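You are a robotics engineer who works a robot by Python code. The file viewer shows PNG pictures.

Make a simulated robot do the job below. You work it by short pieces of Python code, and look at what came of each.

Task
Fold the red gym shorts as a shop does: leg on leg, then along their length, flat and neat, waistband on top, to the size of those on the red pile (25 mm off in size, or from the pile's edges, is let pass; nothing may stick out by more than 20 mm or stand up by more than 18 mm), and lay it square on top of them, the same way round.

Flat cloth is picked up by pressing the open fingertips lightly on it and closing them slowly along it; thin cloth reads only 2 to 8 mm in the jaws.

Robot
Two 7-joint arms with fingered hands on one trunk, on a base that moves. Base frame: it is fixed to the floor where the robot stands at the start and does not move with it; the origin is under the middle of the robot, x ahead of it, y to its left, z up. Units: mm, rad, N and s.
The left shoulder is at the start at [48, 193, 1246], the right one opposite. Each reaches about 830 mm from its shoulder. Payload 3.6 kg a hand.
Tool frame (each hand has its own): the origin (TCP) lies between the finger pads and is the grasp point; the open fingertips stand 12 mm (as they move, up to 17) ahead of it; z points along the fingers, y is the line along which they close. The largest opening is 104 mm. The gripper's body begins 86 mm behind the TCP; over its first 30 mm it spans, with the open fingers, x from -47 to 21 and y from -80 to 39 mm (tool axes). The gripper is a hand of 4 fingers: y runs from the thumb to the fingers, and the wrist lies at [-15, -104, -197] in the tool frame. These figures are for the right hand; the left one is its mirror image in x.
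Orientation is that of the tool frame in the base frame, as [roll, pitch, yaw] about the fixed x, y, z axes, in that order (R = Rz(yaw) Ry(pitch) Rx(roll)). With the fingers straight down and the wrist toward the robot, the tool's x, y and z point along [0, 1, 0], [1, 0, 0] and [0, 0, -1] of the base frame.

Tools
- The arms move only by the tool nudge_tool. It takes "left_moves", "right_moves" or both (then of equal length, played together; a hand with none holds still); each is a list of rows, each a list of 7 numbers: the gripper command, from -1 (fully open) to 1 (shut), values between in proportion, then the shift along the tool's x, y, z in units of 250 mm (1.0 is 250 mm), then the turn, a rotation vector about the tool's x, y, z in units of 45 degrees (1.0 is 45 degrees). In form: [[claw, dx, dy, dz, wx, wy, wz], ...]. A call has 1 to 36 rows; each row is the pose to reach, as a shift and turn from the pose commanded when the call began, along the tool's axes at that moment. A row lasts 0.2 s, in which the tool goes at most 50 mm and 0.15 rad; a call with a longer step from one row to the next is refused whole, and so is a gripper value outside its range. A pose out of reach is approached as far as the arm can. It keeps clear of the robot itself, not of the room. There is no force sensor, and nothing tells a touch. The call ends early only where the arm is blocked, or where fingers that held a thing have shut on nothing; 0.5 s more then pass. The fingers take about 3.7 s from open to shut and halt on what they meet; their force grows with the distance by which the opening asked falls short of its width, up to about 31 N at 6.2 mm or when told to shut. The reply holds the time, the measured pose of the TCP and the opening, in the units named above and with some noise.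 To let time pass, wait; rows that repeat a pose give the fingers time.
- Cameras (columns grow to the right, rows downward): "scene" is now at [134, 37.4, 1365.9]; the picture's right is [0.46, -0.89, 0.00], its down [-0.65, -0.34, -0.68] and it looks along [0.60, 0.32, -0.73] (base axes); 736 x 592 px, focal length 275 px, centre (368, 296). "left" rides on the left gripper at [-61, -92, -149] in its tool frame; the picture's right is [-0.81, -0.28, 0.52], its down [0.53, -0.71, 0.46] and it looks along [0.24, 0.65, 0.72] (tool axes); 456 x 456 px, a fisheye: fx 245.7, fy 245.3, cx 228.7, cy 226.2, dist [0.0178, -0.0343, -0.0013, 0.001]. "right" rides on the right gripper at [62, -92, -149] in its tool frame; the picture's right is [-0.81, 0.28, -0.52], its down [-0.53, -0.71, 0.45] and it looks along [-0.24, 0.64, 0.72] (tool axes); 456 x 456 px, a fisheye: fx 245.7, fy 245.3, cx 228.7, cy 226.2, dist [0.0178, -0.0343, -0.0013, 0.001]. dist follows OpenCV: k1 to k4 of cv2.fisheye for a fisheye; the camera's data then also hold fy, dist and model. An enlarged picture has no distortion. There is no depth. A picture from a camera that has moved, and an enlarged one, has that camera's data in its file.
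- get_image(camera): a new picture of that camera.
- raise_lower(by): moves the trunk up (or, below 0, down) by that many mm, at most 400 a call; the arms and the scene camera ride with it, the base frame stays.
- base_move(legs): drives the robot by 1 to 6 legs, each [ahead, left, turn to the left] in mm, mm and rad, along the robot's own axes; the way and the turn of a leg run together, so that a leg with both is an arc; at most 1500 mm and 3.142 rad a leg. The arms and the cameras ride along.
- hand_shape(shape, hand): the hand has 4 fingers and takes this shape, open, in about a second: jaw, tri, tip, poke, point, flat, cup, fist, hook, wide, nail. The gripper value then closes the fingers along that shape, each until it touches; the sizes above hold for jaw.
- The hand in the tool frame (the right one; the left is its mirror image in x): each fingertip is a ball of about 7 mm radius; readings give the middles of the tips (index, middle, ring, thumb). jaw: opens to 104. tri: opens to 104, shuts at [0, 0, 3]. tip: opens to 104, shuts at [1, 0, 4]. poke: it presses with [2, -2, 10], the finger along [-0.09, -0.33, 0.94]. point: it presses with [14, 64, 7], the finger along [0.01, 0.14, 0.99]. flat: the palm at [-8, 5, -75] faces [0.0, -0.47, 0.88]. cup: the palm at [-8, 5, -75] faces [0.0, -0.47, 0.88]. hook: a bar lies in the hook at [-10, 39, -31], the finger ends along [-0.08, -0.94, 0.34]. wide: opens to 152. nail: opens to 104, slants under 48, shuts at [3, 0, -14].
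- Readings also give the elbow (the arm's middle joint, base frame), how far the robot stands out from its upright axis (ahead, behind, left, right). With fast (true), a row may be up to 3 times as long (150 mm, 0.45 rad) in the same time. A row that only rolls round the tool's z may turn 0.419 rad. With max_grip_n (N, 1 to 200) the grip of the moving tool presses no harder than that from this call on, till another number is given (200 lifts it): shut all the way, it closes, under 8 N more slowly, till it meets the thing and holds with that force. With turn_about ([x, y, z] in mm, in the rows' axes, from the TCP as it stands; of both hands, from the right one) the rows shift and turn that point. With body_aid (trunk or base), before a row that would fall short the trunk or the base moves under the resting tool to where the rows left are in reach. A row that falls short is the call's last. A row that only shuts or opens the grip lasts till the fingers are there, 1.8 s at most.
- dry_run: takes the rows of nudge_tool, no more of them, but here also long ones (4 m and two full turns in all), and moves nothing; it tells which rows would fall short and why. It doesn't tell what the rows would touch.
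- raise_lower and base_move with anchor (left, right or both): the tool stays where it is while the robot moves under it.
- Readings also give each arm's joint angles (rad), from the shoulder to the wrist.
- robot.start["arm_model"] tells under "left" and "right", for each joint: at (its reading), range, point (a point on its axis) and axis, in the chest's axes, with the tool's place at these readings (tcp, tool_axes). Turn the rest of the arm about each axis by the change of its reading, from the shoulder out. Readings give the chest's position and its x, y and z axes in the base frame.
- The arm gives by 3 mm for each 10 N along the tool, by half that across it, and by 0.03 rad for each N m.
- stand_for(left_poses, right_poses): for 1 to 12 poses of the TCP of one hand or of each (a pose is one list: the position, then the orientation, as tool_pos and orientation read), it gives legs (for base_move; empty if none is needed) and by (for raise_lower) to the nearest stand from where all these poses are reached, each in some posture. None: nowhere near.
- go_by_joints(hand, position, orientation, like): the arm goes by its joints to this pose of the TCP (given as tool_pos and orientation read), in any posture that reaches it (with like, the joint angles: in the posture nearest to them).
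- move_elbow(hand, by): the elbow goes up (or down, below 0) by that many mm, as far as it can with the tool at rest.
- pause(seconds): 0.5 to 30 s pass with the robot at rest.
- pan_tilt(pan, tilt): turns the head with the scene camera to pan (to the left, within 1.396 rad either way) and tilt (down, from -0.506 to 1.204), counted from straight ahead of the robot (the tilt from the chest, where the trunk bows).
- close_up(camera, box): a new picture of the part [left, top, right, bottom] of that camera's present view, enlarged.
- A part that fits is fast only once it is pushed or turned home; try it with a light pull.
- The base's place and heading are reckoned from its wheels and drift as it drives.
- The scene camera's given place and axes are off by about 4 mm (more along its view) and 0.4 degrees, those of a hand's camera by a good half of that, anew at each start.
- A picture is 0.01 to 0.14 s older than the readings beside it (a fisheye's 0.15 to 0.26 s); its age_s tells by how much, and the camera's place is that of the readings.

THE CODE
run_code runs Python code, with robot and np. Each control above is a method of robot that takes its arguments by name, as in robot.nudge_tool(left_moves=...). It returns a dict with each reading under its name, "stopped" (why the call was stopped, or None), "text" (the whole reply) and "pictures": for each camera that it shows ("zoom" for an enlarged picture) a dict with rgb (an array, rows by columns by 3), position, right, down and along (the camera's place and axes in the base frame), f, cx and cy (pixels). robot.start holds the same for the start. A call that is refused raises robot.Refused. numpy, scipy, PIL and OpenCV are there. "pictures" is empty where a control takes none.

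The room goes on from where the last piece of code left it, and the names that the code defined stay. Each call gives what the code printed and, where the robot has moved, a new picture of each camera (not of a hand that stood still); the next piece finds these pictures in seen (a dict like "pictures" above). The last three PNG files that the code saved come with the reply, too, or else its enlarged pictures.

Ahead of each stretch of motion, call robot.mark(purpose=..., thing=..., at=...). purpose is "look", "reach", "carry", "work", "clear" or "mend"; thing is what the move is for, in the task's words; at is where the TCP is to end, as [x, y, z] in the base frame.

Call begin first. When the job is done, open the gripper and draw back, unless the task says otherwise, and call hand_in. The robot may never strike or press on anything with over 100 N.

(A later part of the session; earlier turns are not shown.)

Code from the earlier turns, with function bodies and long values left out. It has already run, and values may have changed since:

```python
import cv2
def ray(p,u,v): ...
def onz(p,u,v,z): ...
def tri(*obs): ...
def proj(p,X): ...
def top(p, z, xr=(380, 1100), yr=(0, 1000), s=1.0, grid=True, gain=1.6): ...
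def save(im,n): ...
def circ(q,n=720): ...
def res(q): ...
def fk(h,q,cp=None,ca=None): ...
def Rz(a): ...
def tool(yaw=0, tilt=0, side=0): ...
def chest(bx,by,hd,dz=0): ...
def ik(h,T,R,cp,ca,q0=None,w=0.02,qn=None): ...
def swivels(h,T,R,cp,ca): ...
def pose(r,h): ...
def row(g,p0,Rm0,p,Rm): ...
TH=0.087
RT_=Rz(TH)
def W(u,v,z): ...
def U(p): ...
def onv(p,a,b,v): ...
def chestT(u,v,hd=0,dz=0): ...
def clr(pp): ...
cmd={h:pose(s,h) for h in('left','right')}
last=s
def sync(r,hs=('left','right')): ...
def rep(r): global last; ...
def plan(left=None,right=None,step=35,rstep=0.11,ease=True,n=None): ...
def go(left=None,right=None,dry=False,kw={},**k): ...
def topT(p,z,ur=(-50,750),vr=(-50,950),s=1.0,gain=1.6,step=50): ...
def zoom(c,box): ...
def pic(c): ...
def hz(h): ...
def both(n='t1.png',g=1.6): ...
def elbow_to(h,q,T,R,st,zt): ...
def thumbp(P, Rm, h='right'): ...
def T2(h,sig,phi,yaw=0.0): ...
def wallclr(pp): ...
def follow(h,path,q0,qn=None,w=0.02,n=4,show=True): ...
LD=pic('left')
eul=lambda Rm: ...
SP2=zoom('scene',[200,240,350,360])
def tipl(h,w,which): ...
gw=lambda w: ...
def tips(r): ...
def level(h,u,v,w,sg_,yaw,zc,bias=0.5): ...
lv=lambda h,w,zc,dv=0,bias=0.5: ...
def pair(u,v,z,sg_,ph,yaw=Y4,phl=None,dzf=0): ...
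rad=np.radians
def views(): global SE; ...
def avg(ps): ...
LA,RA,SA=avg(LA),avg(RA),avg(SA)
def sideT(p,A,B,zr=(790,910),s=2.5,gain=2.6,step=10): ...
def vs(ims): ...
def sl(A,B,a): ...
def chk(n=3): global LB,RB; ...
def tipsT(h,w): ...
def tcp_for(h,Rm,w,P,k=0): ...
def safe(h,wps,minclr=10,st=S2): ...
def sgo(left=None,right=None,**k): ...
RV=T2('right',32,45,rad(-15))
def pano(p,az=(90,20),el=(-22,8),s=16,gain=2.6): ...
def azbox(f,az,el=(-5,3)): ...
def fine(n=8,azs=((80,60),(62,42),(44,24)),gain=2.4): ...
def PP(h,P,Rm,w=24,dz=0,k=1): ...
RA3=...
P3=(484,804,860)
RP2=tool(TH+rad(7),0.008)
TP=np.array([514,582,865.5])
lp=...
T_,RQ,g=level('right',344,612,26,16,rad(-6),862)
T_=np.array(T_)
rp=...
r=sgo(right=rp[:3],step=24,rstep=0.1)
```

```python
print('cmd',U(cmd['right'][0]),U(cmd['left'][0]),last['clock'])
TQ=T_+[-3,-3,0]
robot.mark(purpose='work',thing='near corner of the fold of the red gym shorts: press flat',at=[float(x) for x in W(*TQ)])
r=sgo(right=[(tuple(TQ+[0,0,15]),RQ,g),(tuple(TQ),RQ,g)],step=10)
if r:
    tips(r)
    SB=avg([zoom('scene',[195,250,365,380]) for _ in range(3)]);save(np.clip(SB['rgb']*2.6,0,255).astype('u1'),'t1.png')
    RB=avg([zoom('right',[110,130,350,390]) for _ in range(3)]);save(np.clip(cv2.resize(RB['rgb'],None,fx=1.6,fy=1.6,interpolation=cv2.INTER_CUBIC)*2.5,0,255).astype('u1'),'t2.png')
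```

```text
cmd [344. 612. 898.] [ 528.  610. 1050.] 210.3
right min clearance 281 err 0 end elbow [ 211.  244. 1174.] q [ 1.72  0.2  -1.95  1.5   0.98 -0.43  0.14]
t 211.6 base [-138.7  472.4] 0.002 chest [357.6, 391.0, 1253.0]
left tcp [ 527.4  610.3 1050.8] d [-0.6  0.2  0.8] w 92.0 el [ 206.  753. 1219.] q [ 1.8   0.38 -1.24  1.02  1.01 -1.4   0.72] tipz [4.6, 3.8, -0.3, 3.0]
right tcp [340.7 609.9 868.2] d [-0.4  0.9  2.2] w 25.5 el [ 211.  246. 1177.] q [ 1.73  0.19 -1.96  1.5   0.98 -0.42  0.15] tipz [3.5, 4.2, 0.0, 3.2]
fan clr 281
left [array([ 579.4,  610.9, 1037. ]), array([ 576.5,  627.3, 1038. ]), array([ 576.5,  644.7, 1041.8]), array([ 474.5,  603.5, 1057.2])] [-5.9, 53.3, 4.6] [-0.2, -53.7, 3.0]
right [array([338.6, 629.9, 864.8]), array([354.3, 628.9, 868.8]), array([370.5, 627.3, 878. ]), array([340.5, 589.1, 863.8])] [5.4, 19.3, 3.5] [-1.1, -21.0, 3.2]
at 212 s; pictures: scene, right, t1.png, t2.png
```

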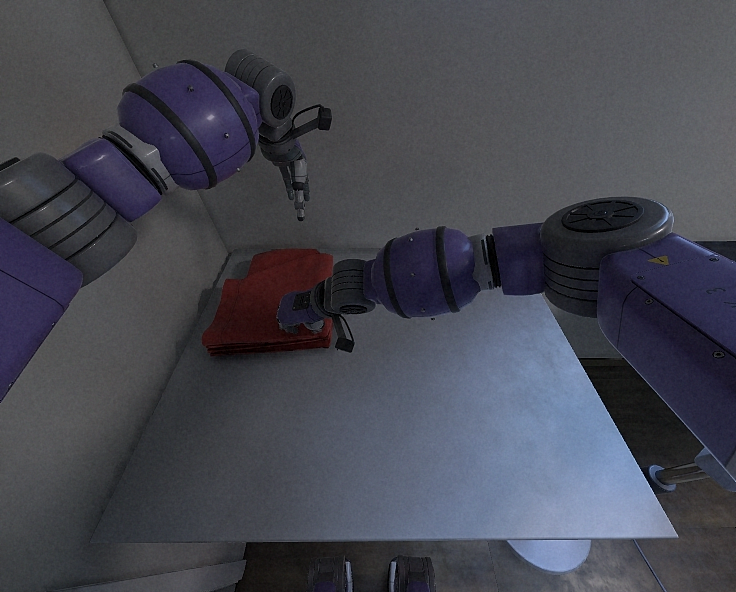

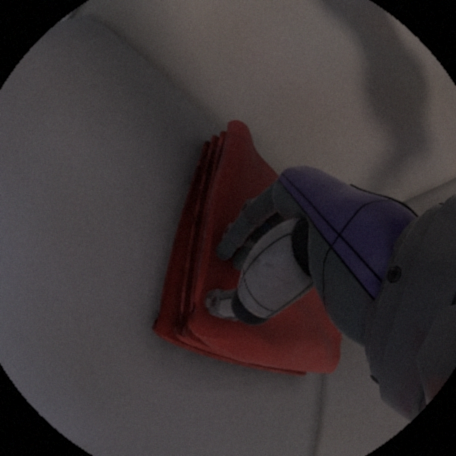

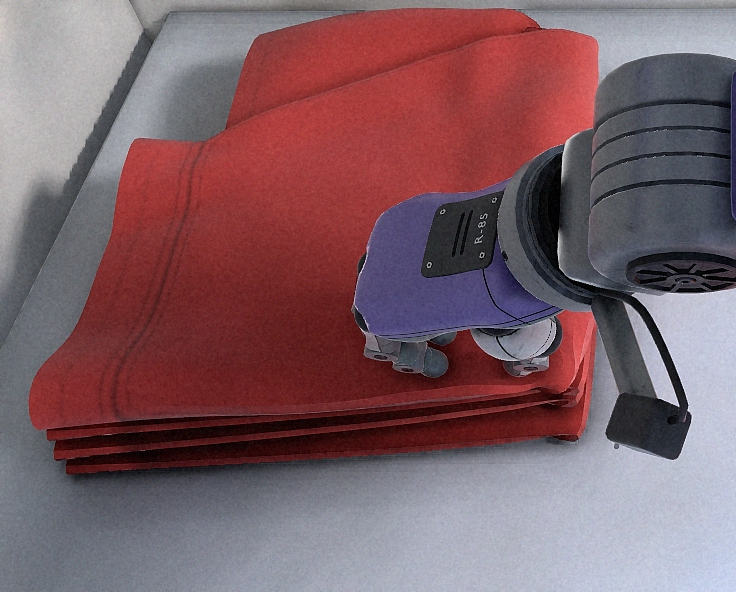

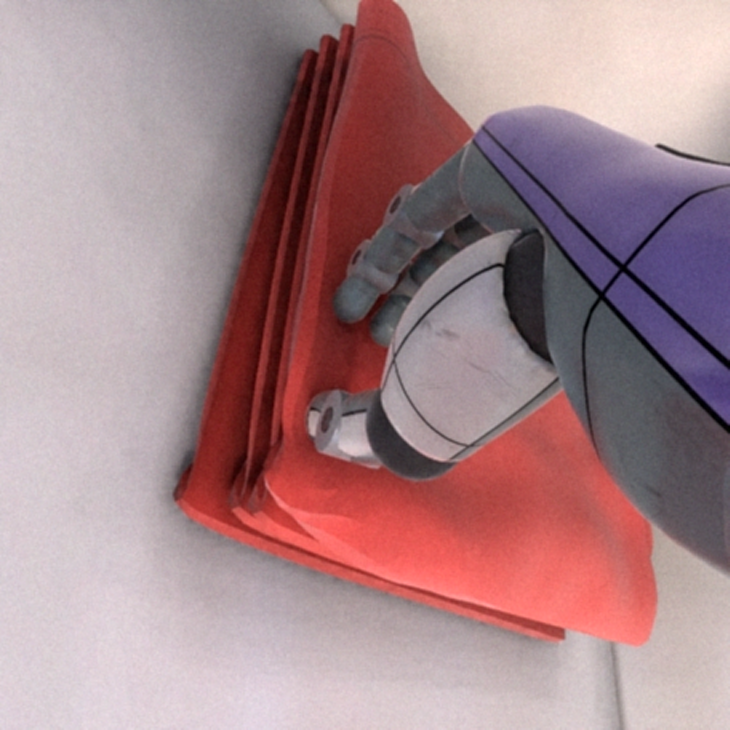

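```python
T3,RQ3,g3=level('right',324,778,42,16,rad(3),860.5);T3=np.array(T3)
print(T3,[(RT_.T@RQ3@t+T3).round().tolist() for t in tipsT('right',42)])
rp=[(tuple(TQ+[0,0,26]),RQ,g),((333,695,908),sl(RQ,RQ3,.5),gw(36)),(tuple(T3+[0,-4,34]),RQ3,g3),(tuple(T3+[0,0,15]),RQ3,g3),(tuple(T3),RQ3,g3)]
robot.mark(purpose='work',thing='middle crease of the red gym shorts: press flat',at=[float(x) for x in W(*T3)])
r=sgo(right=rp,step=17,rstep=0.09)
if r:
    tips(r)
    SB=avg([zoom('scene',[180,250,350,380]) for _ in range(3)]);save(np.clip(SB['rgb']*2.6,0,255).astype('u1'),'t1.png')
```

```text
[324.         778.         864.60025547] [[318.0, 806.0, 861.0], [334.0, 807.0, 865.0], [350.0, 807.0, 874.0], [326.0, 750.0, 860.0]]
right min clearance 282 err 0 end elbow [ 170.  411. 1135.] q [ 1.54 -0.34 -1.74  0.82  1.41 -0.56 -0.54]
t 215.1 base [-138.7  472.4] 0.002 chest [358.1, 391.1, 1252.2]
left tcp [ 527.4  610.  1049.9] d [-0.6 -0.1 -0.1] w 92.0 el [ 207.  753. 1218.] q [ 1.8   0.38 -1.24  1.02  1.01 -1.4   0.72] tipz [4.6, 3.8, -0.3, 3.0]
right tcp [323.4 779.1 865.2] d [-0.7  1.1  0.6] w 41.2 el [ 163.  412. 1126.] q [ 1.49 -0.35 -1.65  0.8   1.33 -0.61 -0.57] tipz [3.6, 4.5, 0.3, 2.9]
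fan clr 314
left [array([ 579.4,  610.5, 1036.1]), array([ 576.5,  627. , 1037.1]), array([ 576.5,  644.4, 1041. ]), array([ 474.4,  603.2, 1056.3])] [-5.9, 53.3, 4.6] [-0.2, -53.7, 3.0]
right [array([317.5, 807.1, 861.7]), array([333.8, 807.5, 865.4]), array([348.6, 808.5, 874. ]), array([326.3, 749.7, 860.9])] [5.7, 28.0, 3.6] [-0.6, -29.7, 2.9]
at 215 s; pictures: scene, right, t1.png
```

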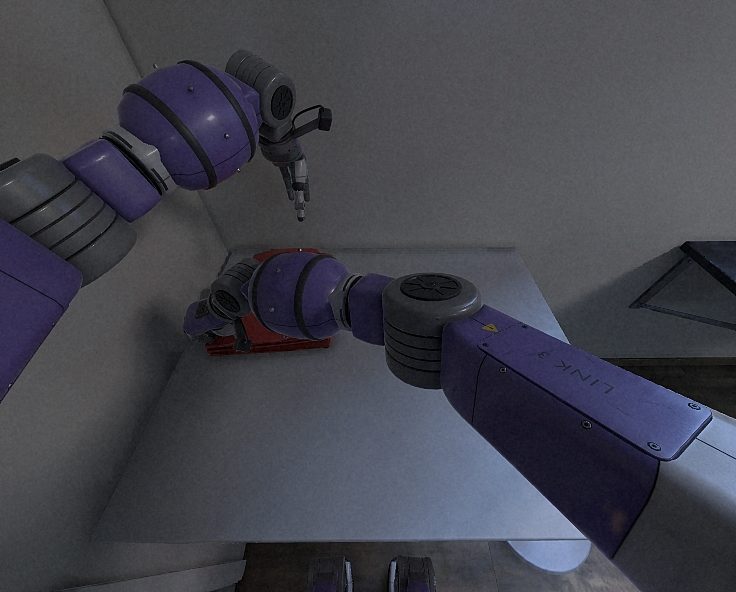

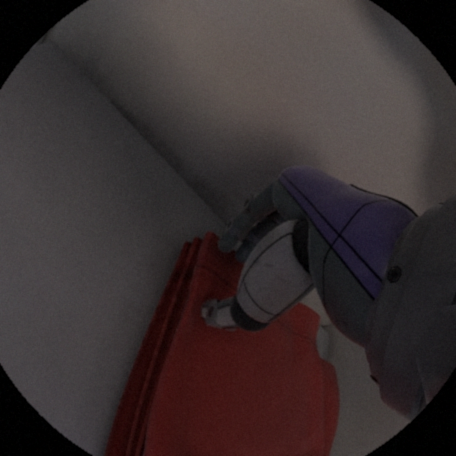

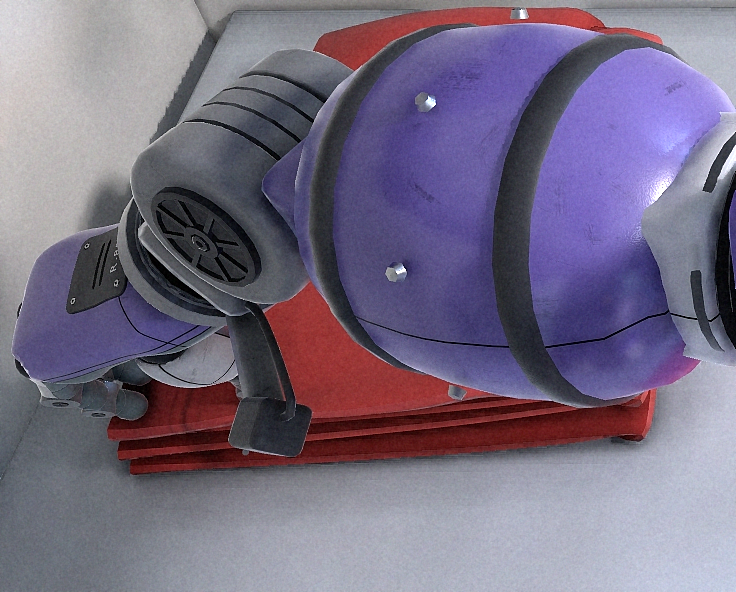

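```python
RV2=T2('right',30,44,rad(-8));TV2=(352,425,870)
print('cam',U(W(*TV2)+RV2@np.array([62,-92,-149.])),'wrist',U(W(*TV2)+RV2@np.array([-15,-104,-197.])),[(RT_.T@RV2@t+TV2).round().tolist() for t in tipsT('right',80)])
rp=[(tuple(T3+[0,0,32]),RQ3,g3),((325,710,945),sl(RQ3,RV2,.15),gw(52)),((338,560,945),sl(RQ3,RV2,.6),gw(68)),((348,465,908),sl(RQ3,RV2,.9),gw(78)),(TV2,RV2,gw(80))]
robot.mark(purpose='clear',thing='red gym shorts',at=[float(x) for x in W(*TV2)])
r=None
if safe('right',rp,minclr=70): r=go(right=rp,step=34,rstep=0.11)
if r:
    RC=pic('right');print(U(RC['position']))
    save(fine(6,((78,60),(62,44),(46,28))),'t1.png')
    SB=avg([zoom('scene',[190,230,350,370]) for _ in range(5)]);save(np.clip(SB['rgb']*2.6,0,255).astype('u1'),'t2.png')
    LB=avg([zoom('left',[150,215,390,455]) for _ in range(5)]);save(topT(LB,862,ur=(280,660),vr=(520,880),s=2.5,gain=3),'t3.png')
```

```text
cam [206.4 309.9 876.6] wrist [239.7 240.3 925.9] [[354.0, 463.0, 898.0], [368.0, 455.0, 904.0], [380.0, 446.0, 913.0], [349.0, 393.0, 836.0]]
right min clearance 101 err 0 end elbow [  64.   66. 1077.] q [ 1.08  0.84 -1.46  1.59  0.62  0.43 -0.07]
t 218.4 base [-138.7  472.4] 0.002 chest [358.5, 391.1, 1251.7]
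left tcp [ 527.4  609.8 1050.1] d [-0.6 -0.3  0.1] w 92.0 el [ 207.  754. 1218.] q [ 1.8   0.38 -1.24  1.02  1.01 -1.4   0.72] tipz [4.6, 3.8, -0.3, 3.0]
right tcp [351.1 425.8 870.4] d [-0.9  0.7  0.4] w 79.6 el [  64.   66. 1076.] q [ 1.09  0.84 -1.48  1.59  0.64  0.43 -0.09] tipz [4.1, 4.4, -0.3, 2.9]
fan clr 100
[205.6 310.4 876.7]
at 218 s; pictures: scene, right, t1.png, t2.png, t3.png
```

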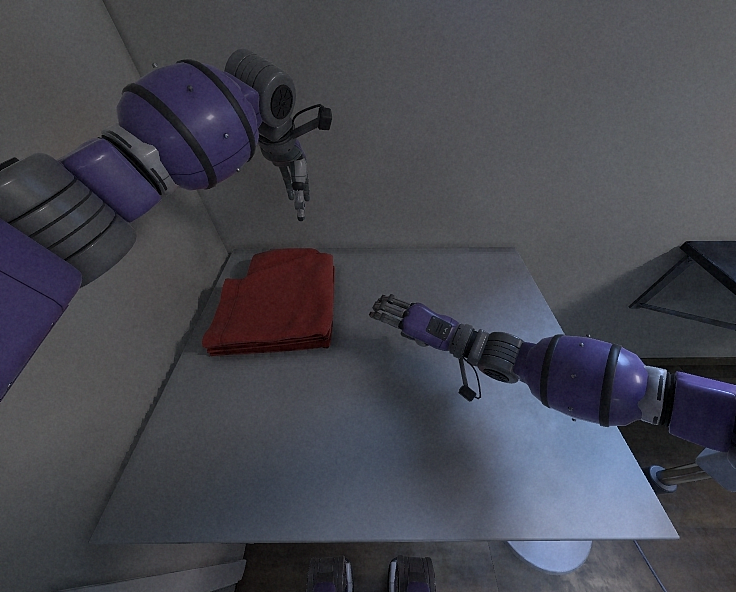

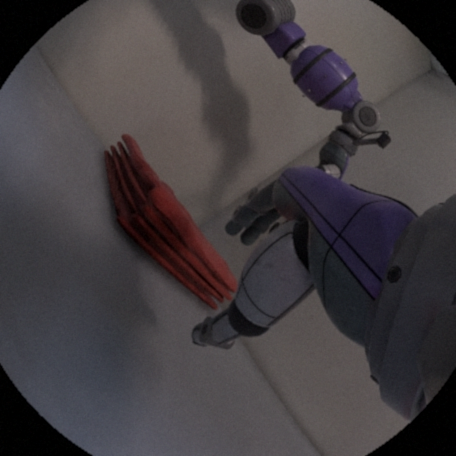

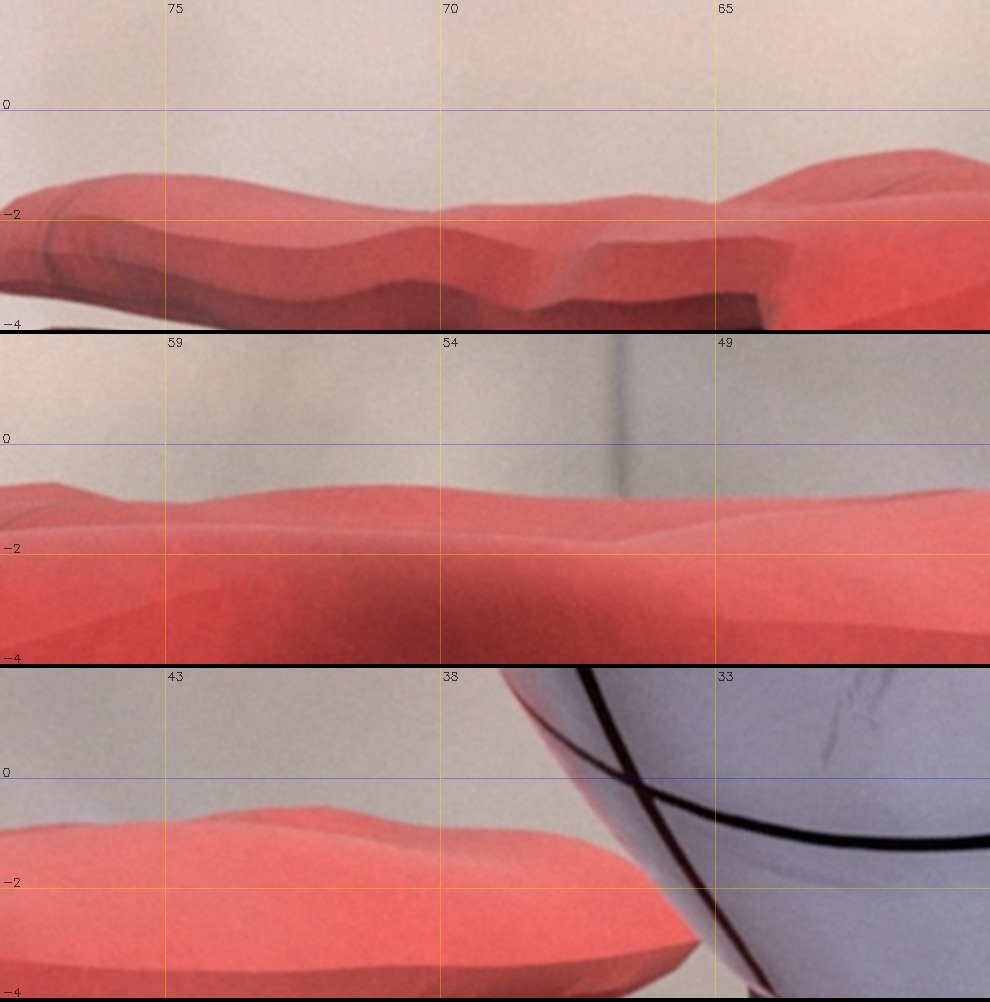

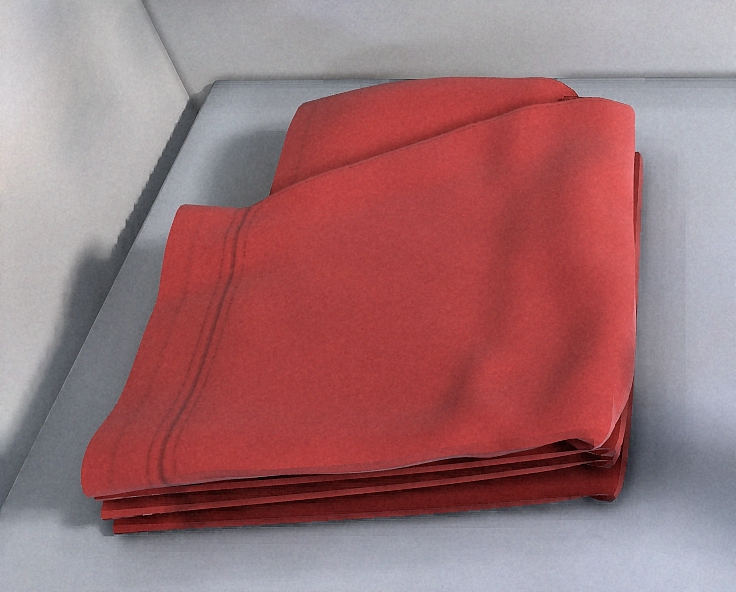

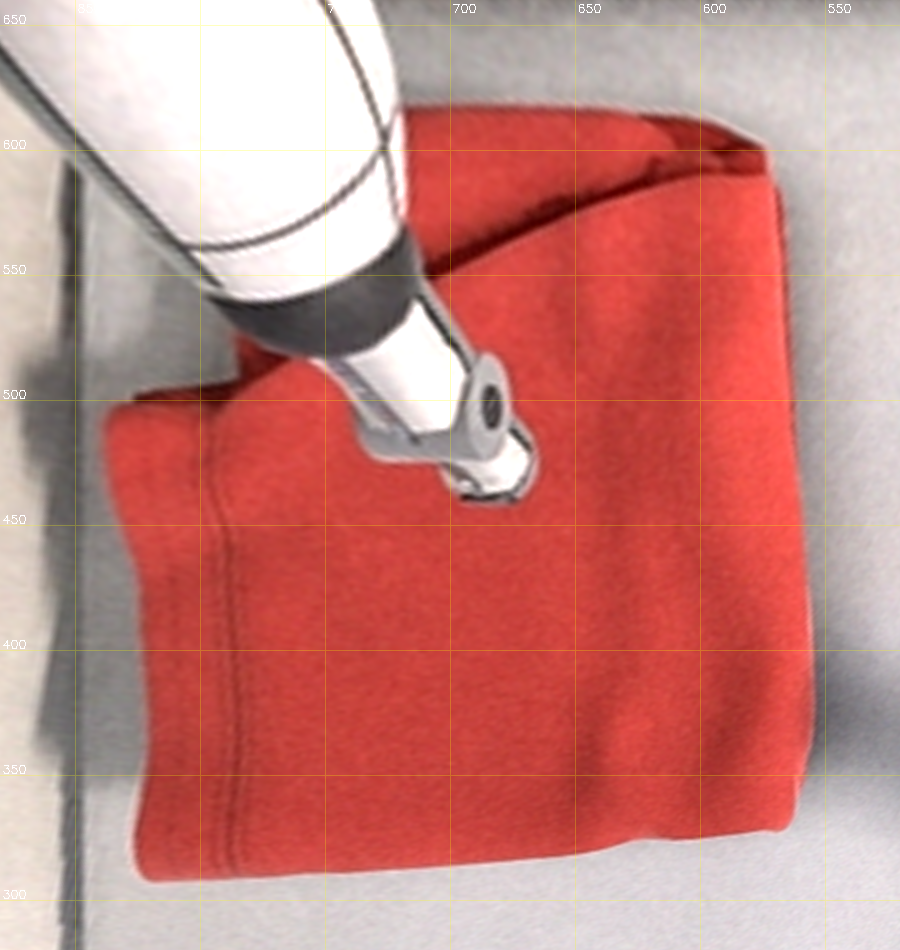

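```python
SB=avg([zoom('scene',[180,225,360,375]) for _ in range(5)])
im=topT(SB,858,ur=(270,680),vr=(510,880),s=2.2,gain=2.6)
px=lambda u,v:(int((880-v)*2.2),int((680-u)*2.2))
pts=[(502,835),(311,825),(333,560),(600,575)]
for a_,b_ in zip(pts,pts[1:]): cv2.line(im,px(a_[0]+3,a_[1]-5),px(b_[0]+3,b_[1]-5),(0,255,255),1)
save(im,'t1.png')
f=pic('right');P_=np.array([W(u,v,z) for u,v in((305,835),(330,550),(640,570),(510,840)) for z in(800,890)]);a,b=proj(f,P_)
RC=avg([zoom('right',[int(a.min()-6),int(b.min()-6),int(a.max()+6),int(b.max()+6)]) for _ in range(5)])
save(vs([sideT(RC,(300,566),(660,590),s=3),sideT(RC,(312,860),(340,520),s=3)]),'t2.png')
print(last['left_grip_width'],last['right_grip_width'],U(last['left_elbow']))
```

```text
92.0 79.6 [ 207.3  753.8 1218. ]
at 218 s; pictures: t1.png, t2.png
```

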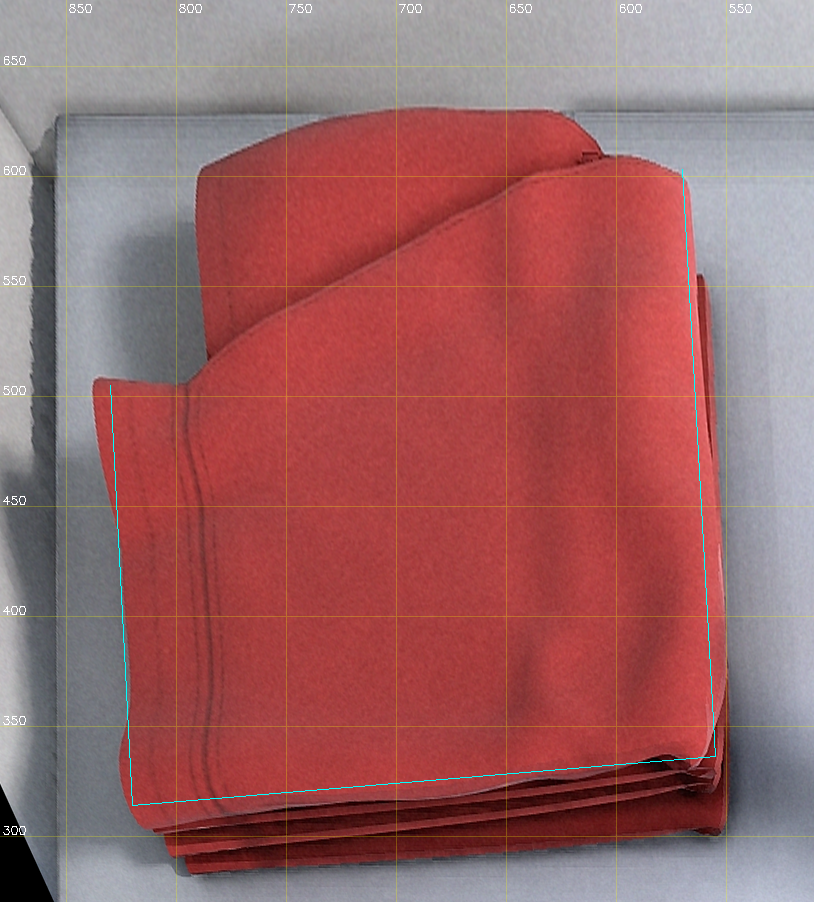

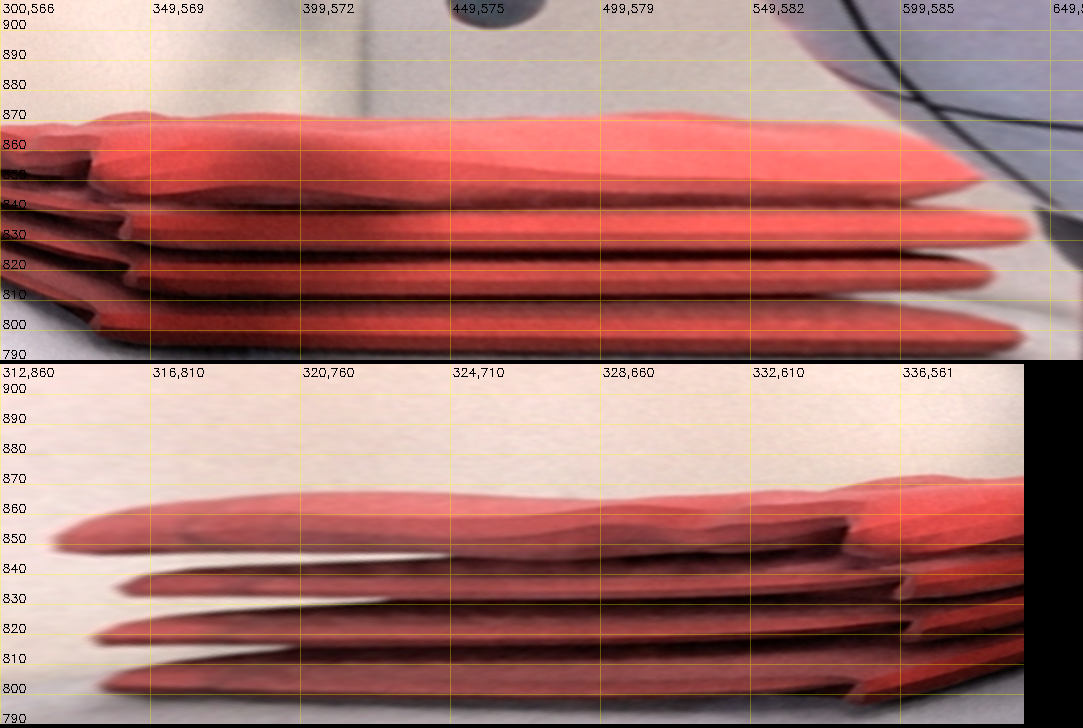

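```python
c=[]
def scan(n,o,d=0):
    if isinstance(o,dict):
        if 'rgb' in o and 'position' in o: c.append((n,o))
        elif d<3:
            for k,v_ in list(o.items()):
                if isinstance(v_,(dict,list,tuple)): scan(n+'.'+str(k),v_,d+1)
    elif isinstance(o,(list,tuple)) and d<3 and len(o)<12:
        for i,v_ in enumerate(o): scan(n+'[%d]'%i,v_,d+1)
for n,o in list(globals().items()):
    if not n.startswith('_') and n!='c': scan(n,o)
scan('start',robot.start)
good=[]
for n,o in c:
    try:
        a,b=proj(o,np.array([W(600,770,845),W(500,830,845),W(600,575,845)]))
        H_,W_=o['rgb'].shape[:2]
        ok=np.all((a>0)&(a<W_)&(b>0)&(b<H_))
        if ok: good.append((n,o));print(n,U(o['position']).round(),round(o['f']))
    except Exception as e: print(n,'err',e)
```

```text
seen.scene [   2.  470. 1362.] 275
seen.right [206. 310. 877.] 246
seen.left [ 470.  540. 1212.] 246
s.pictures.scene [-365.  138. 1366.] 275
s.pictures.right [ -45.   78. 1238.] 246
s.pictures.left [-182.  312. 1245.] 246
z1.pictures.zoom [-365.  138. 1366.] 563
z2.pictures.zoom [-365.  138. 1366.] 1447
z3.pictures.zoom [ -45.   78. 1238.] 253
Z1 [-365.  138. 1366.] 563
Z2 [-365.  138. 1366.] 1447
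Z3 [ -45.   78. 1238.] 253
z4.pictures.zoom [ -45.   78. 1238.] 277
Z4 [ -45.   78. 1238.] 277
f [206. 310. 877.] 246
z8.pictures.zoom [-365.  138. 1366.] 604
Z8 [-365.  138. 1366.] 604
L1 [  48.  419. 1108.] 246
RA [221. 365. 894.] 404
LA [ 324.  740. 1165.] 257
SA [   2.  470. 1363.] 1164
RB [230. 519. 986.] 340
ZRB2 [ -22.  156. 1049.] 256
SP [-331.  426. 1364.] 1688
SB [   2.  470. 1362.] 1086
SC [ -71.  492. 1363.] 275
LC [ 193.  518. 1104.] 246
ZLC [ 193.  518. 1104.] 422
ZLD [ 193.  518. 1104.] 106
LD [ 266.  495. 1104.] 246
SP2 [   2.  470. 1363.] 1350
SE [   2.  470. 1363.] 815
g_.pictures.scene [   0.  471. 1363.] 275
Bz [ 222.  365. 1140.] 182
Rn [ 222.  365. 1140.] 246
LB [ 470.  540. 1212.] 172
RC [206. 310. 877.] 452
start.pictures.scene [-365.  138. 1366.] 275
start.pictures.right [ -45.   78. 1238.] 246
start.pictures.left [-182.  312. 1245.] 246
at 218 s; pictures: none, as the robot has not moved
```

```python
kw=dict(ur=(280,680),vr=(520,880),s=1.5,gain=2.6)
top=np.hstack([topT(SP2,843,**kw),topT(SB,860,**kw)])
bot=np.hstack([topT(LD,843,**kw),topT(LA,858,**kw)])
save(np.vstack([top,bot]),'t1.png')
```

```text
at 218 s; pictures: t1.png
```

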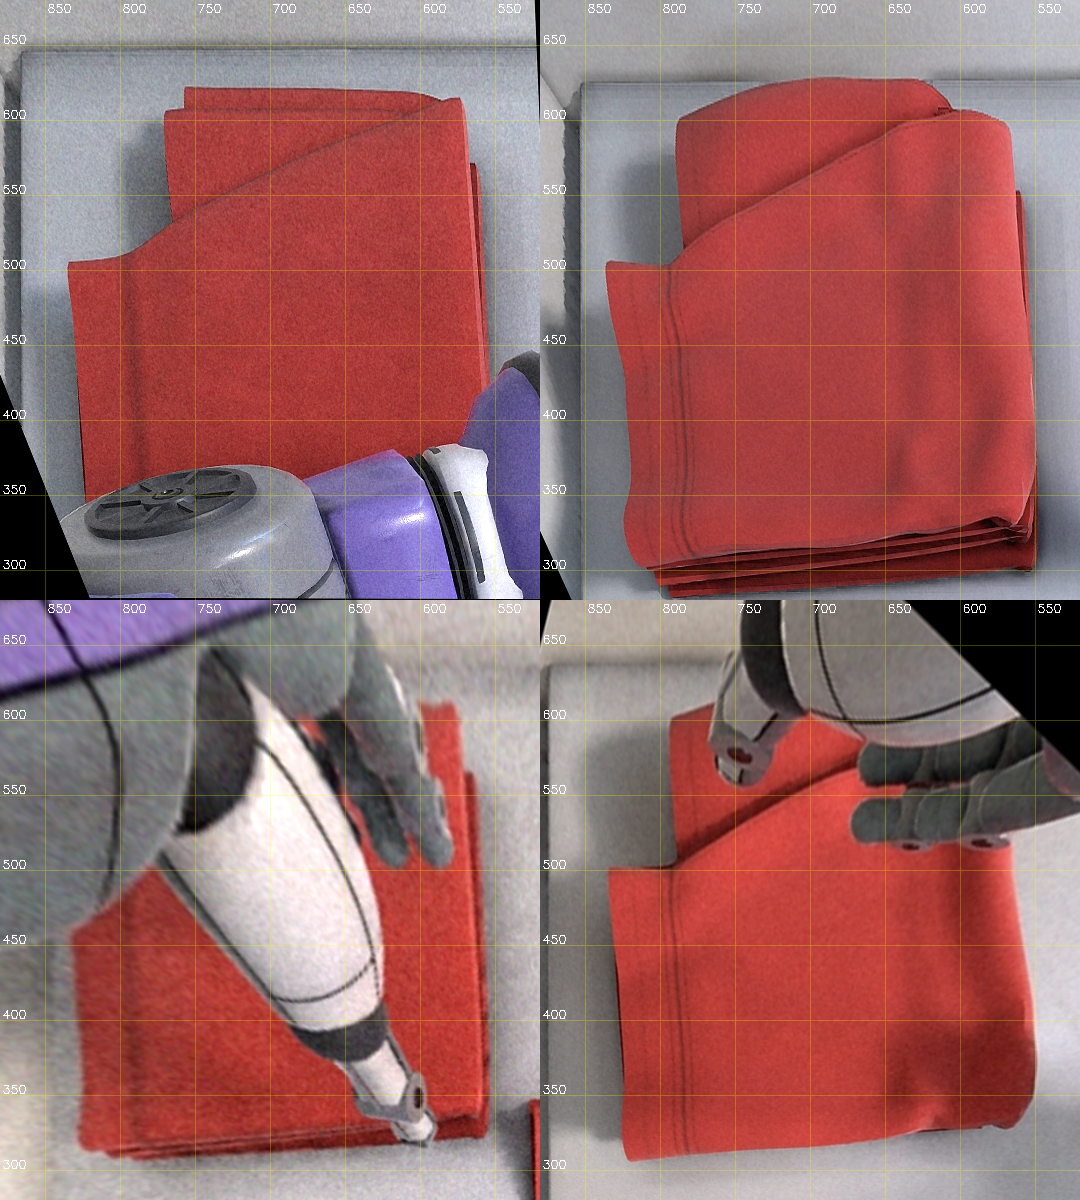

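Request:
hand_in()

```text
Handed in.
```

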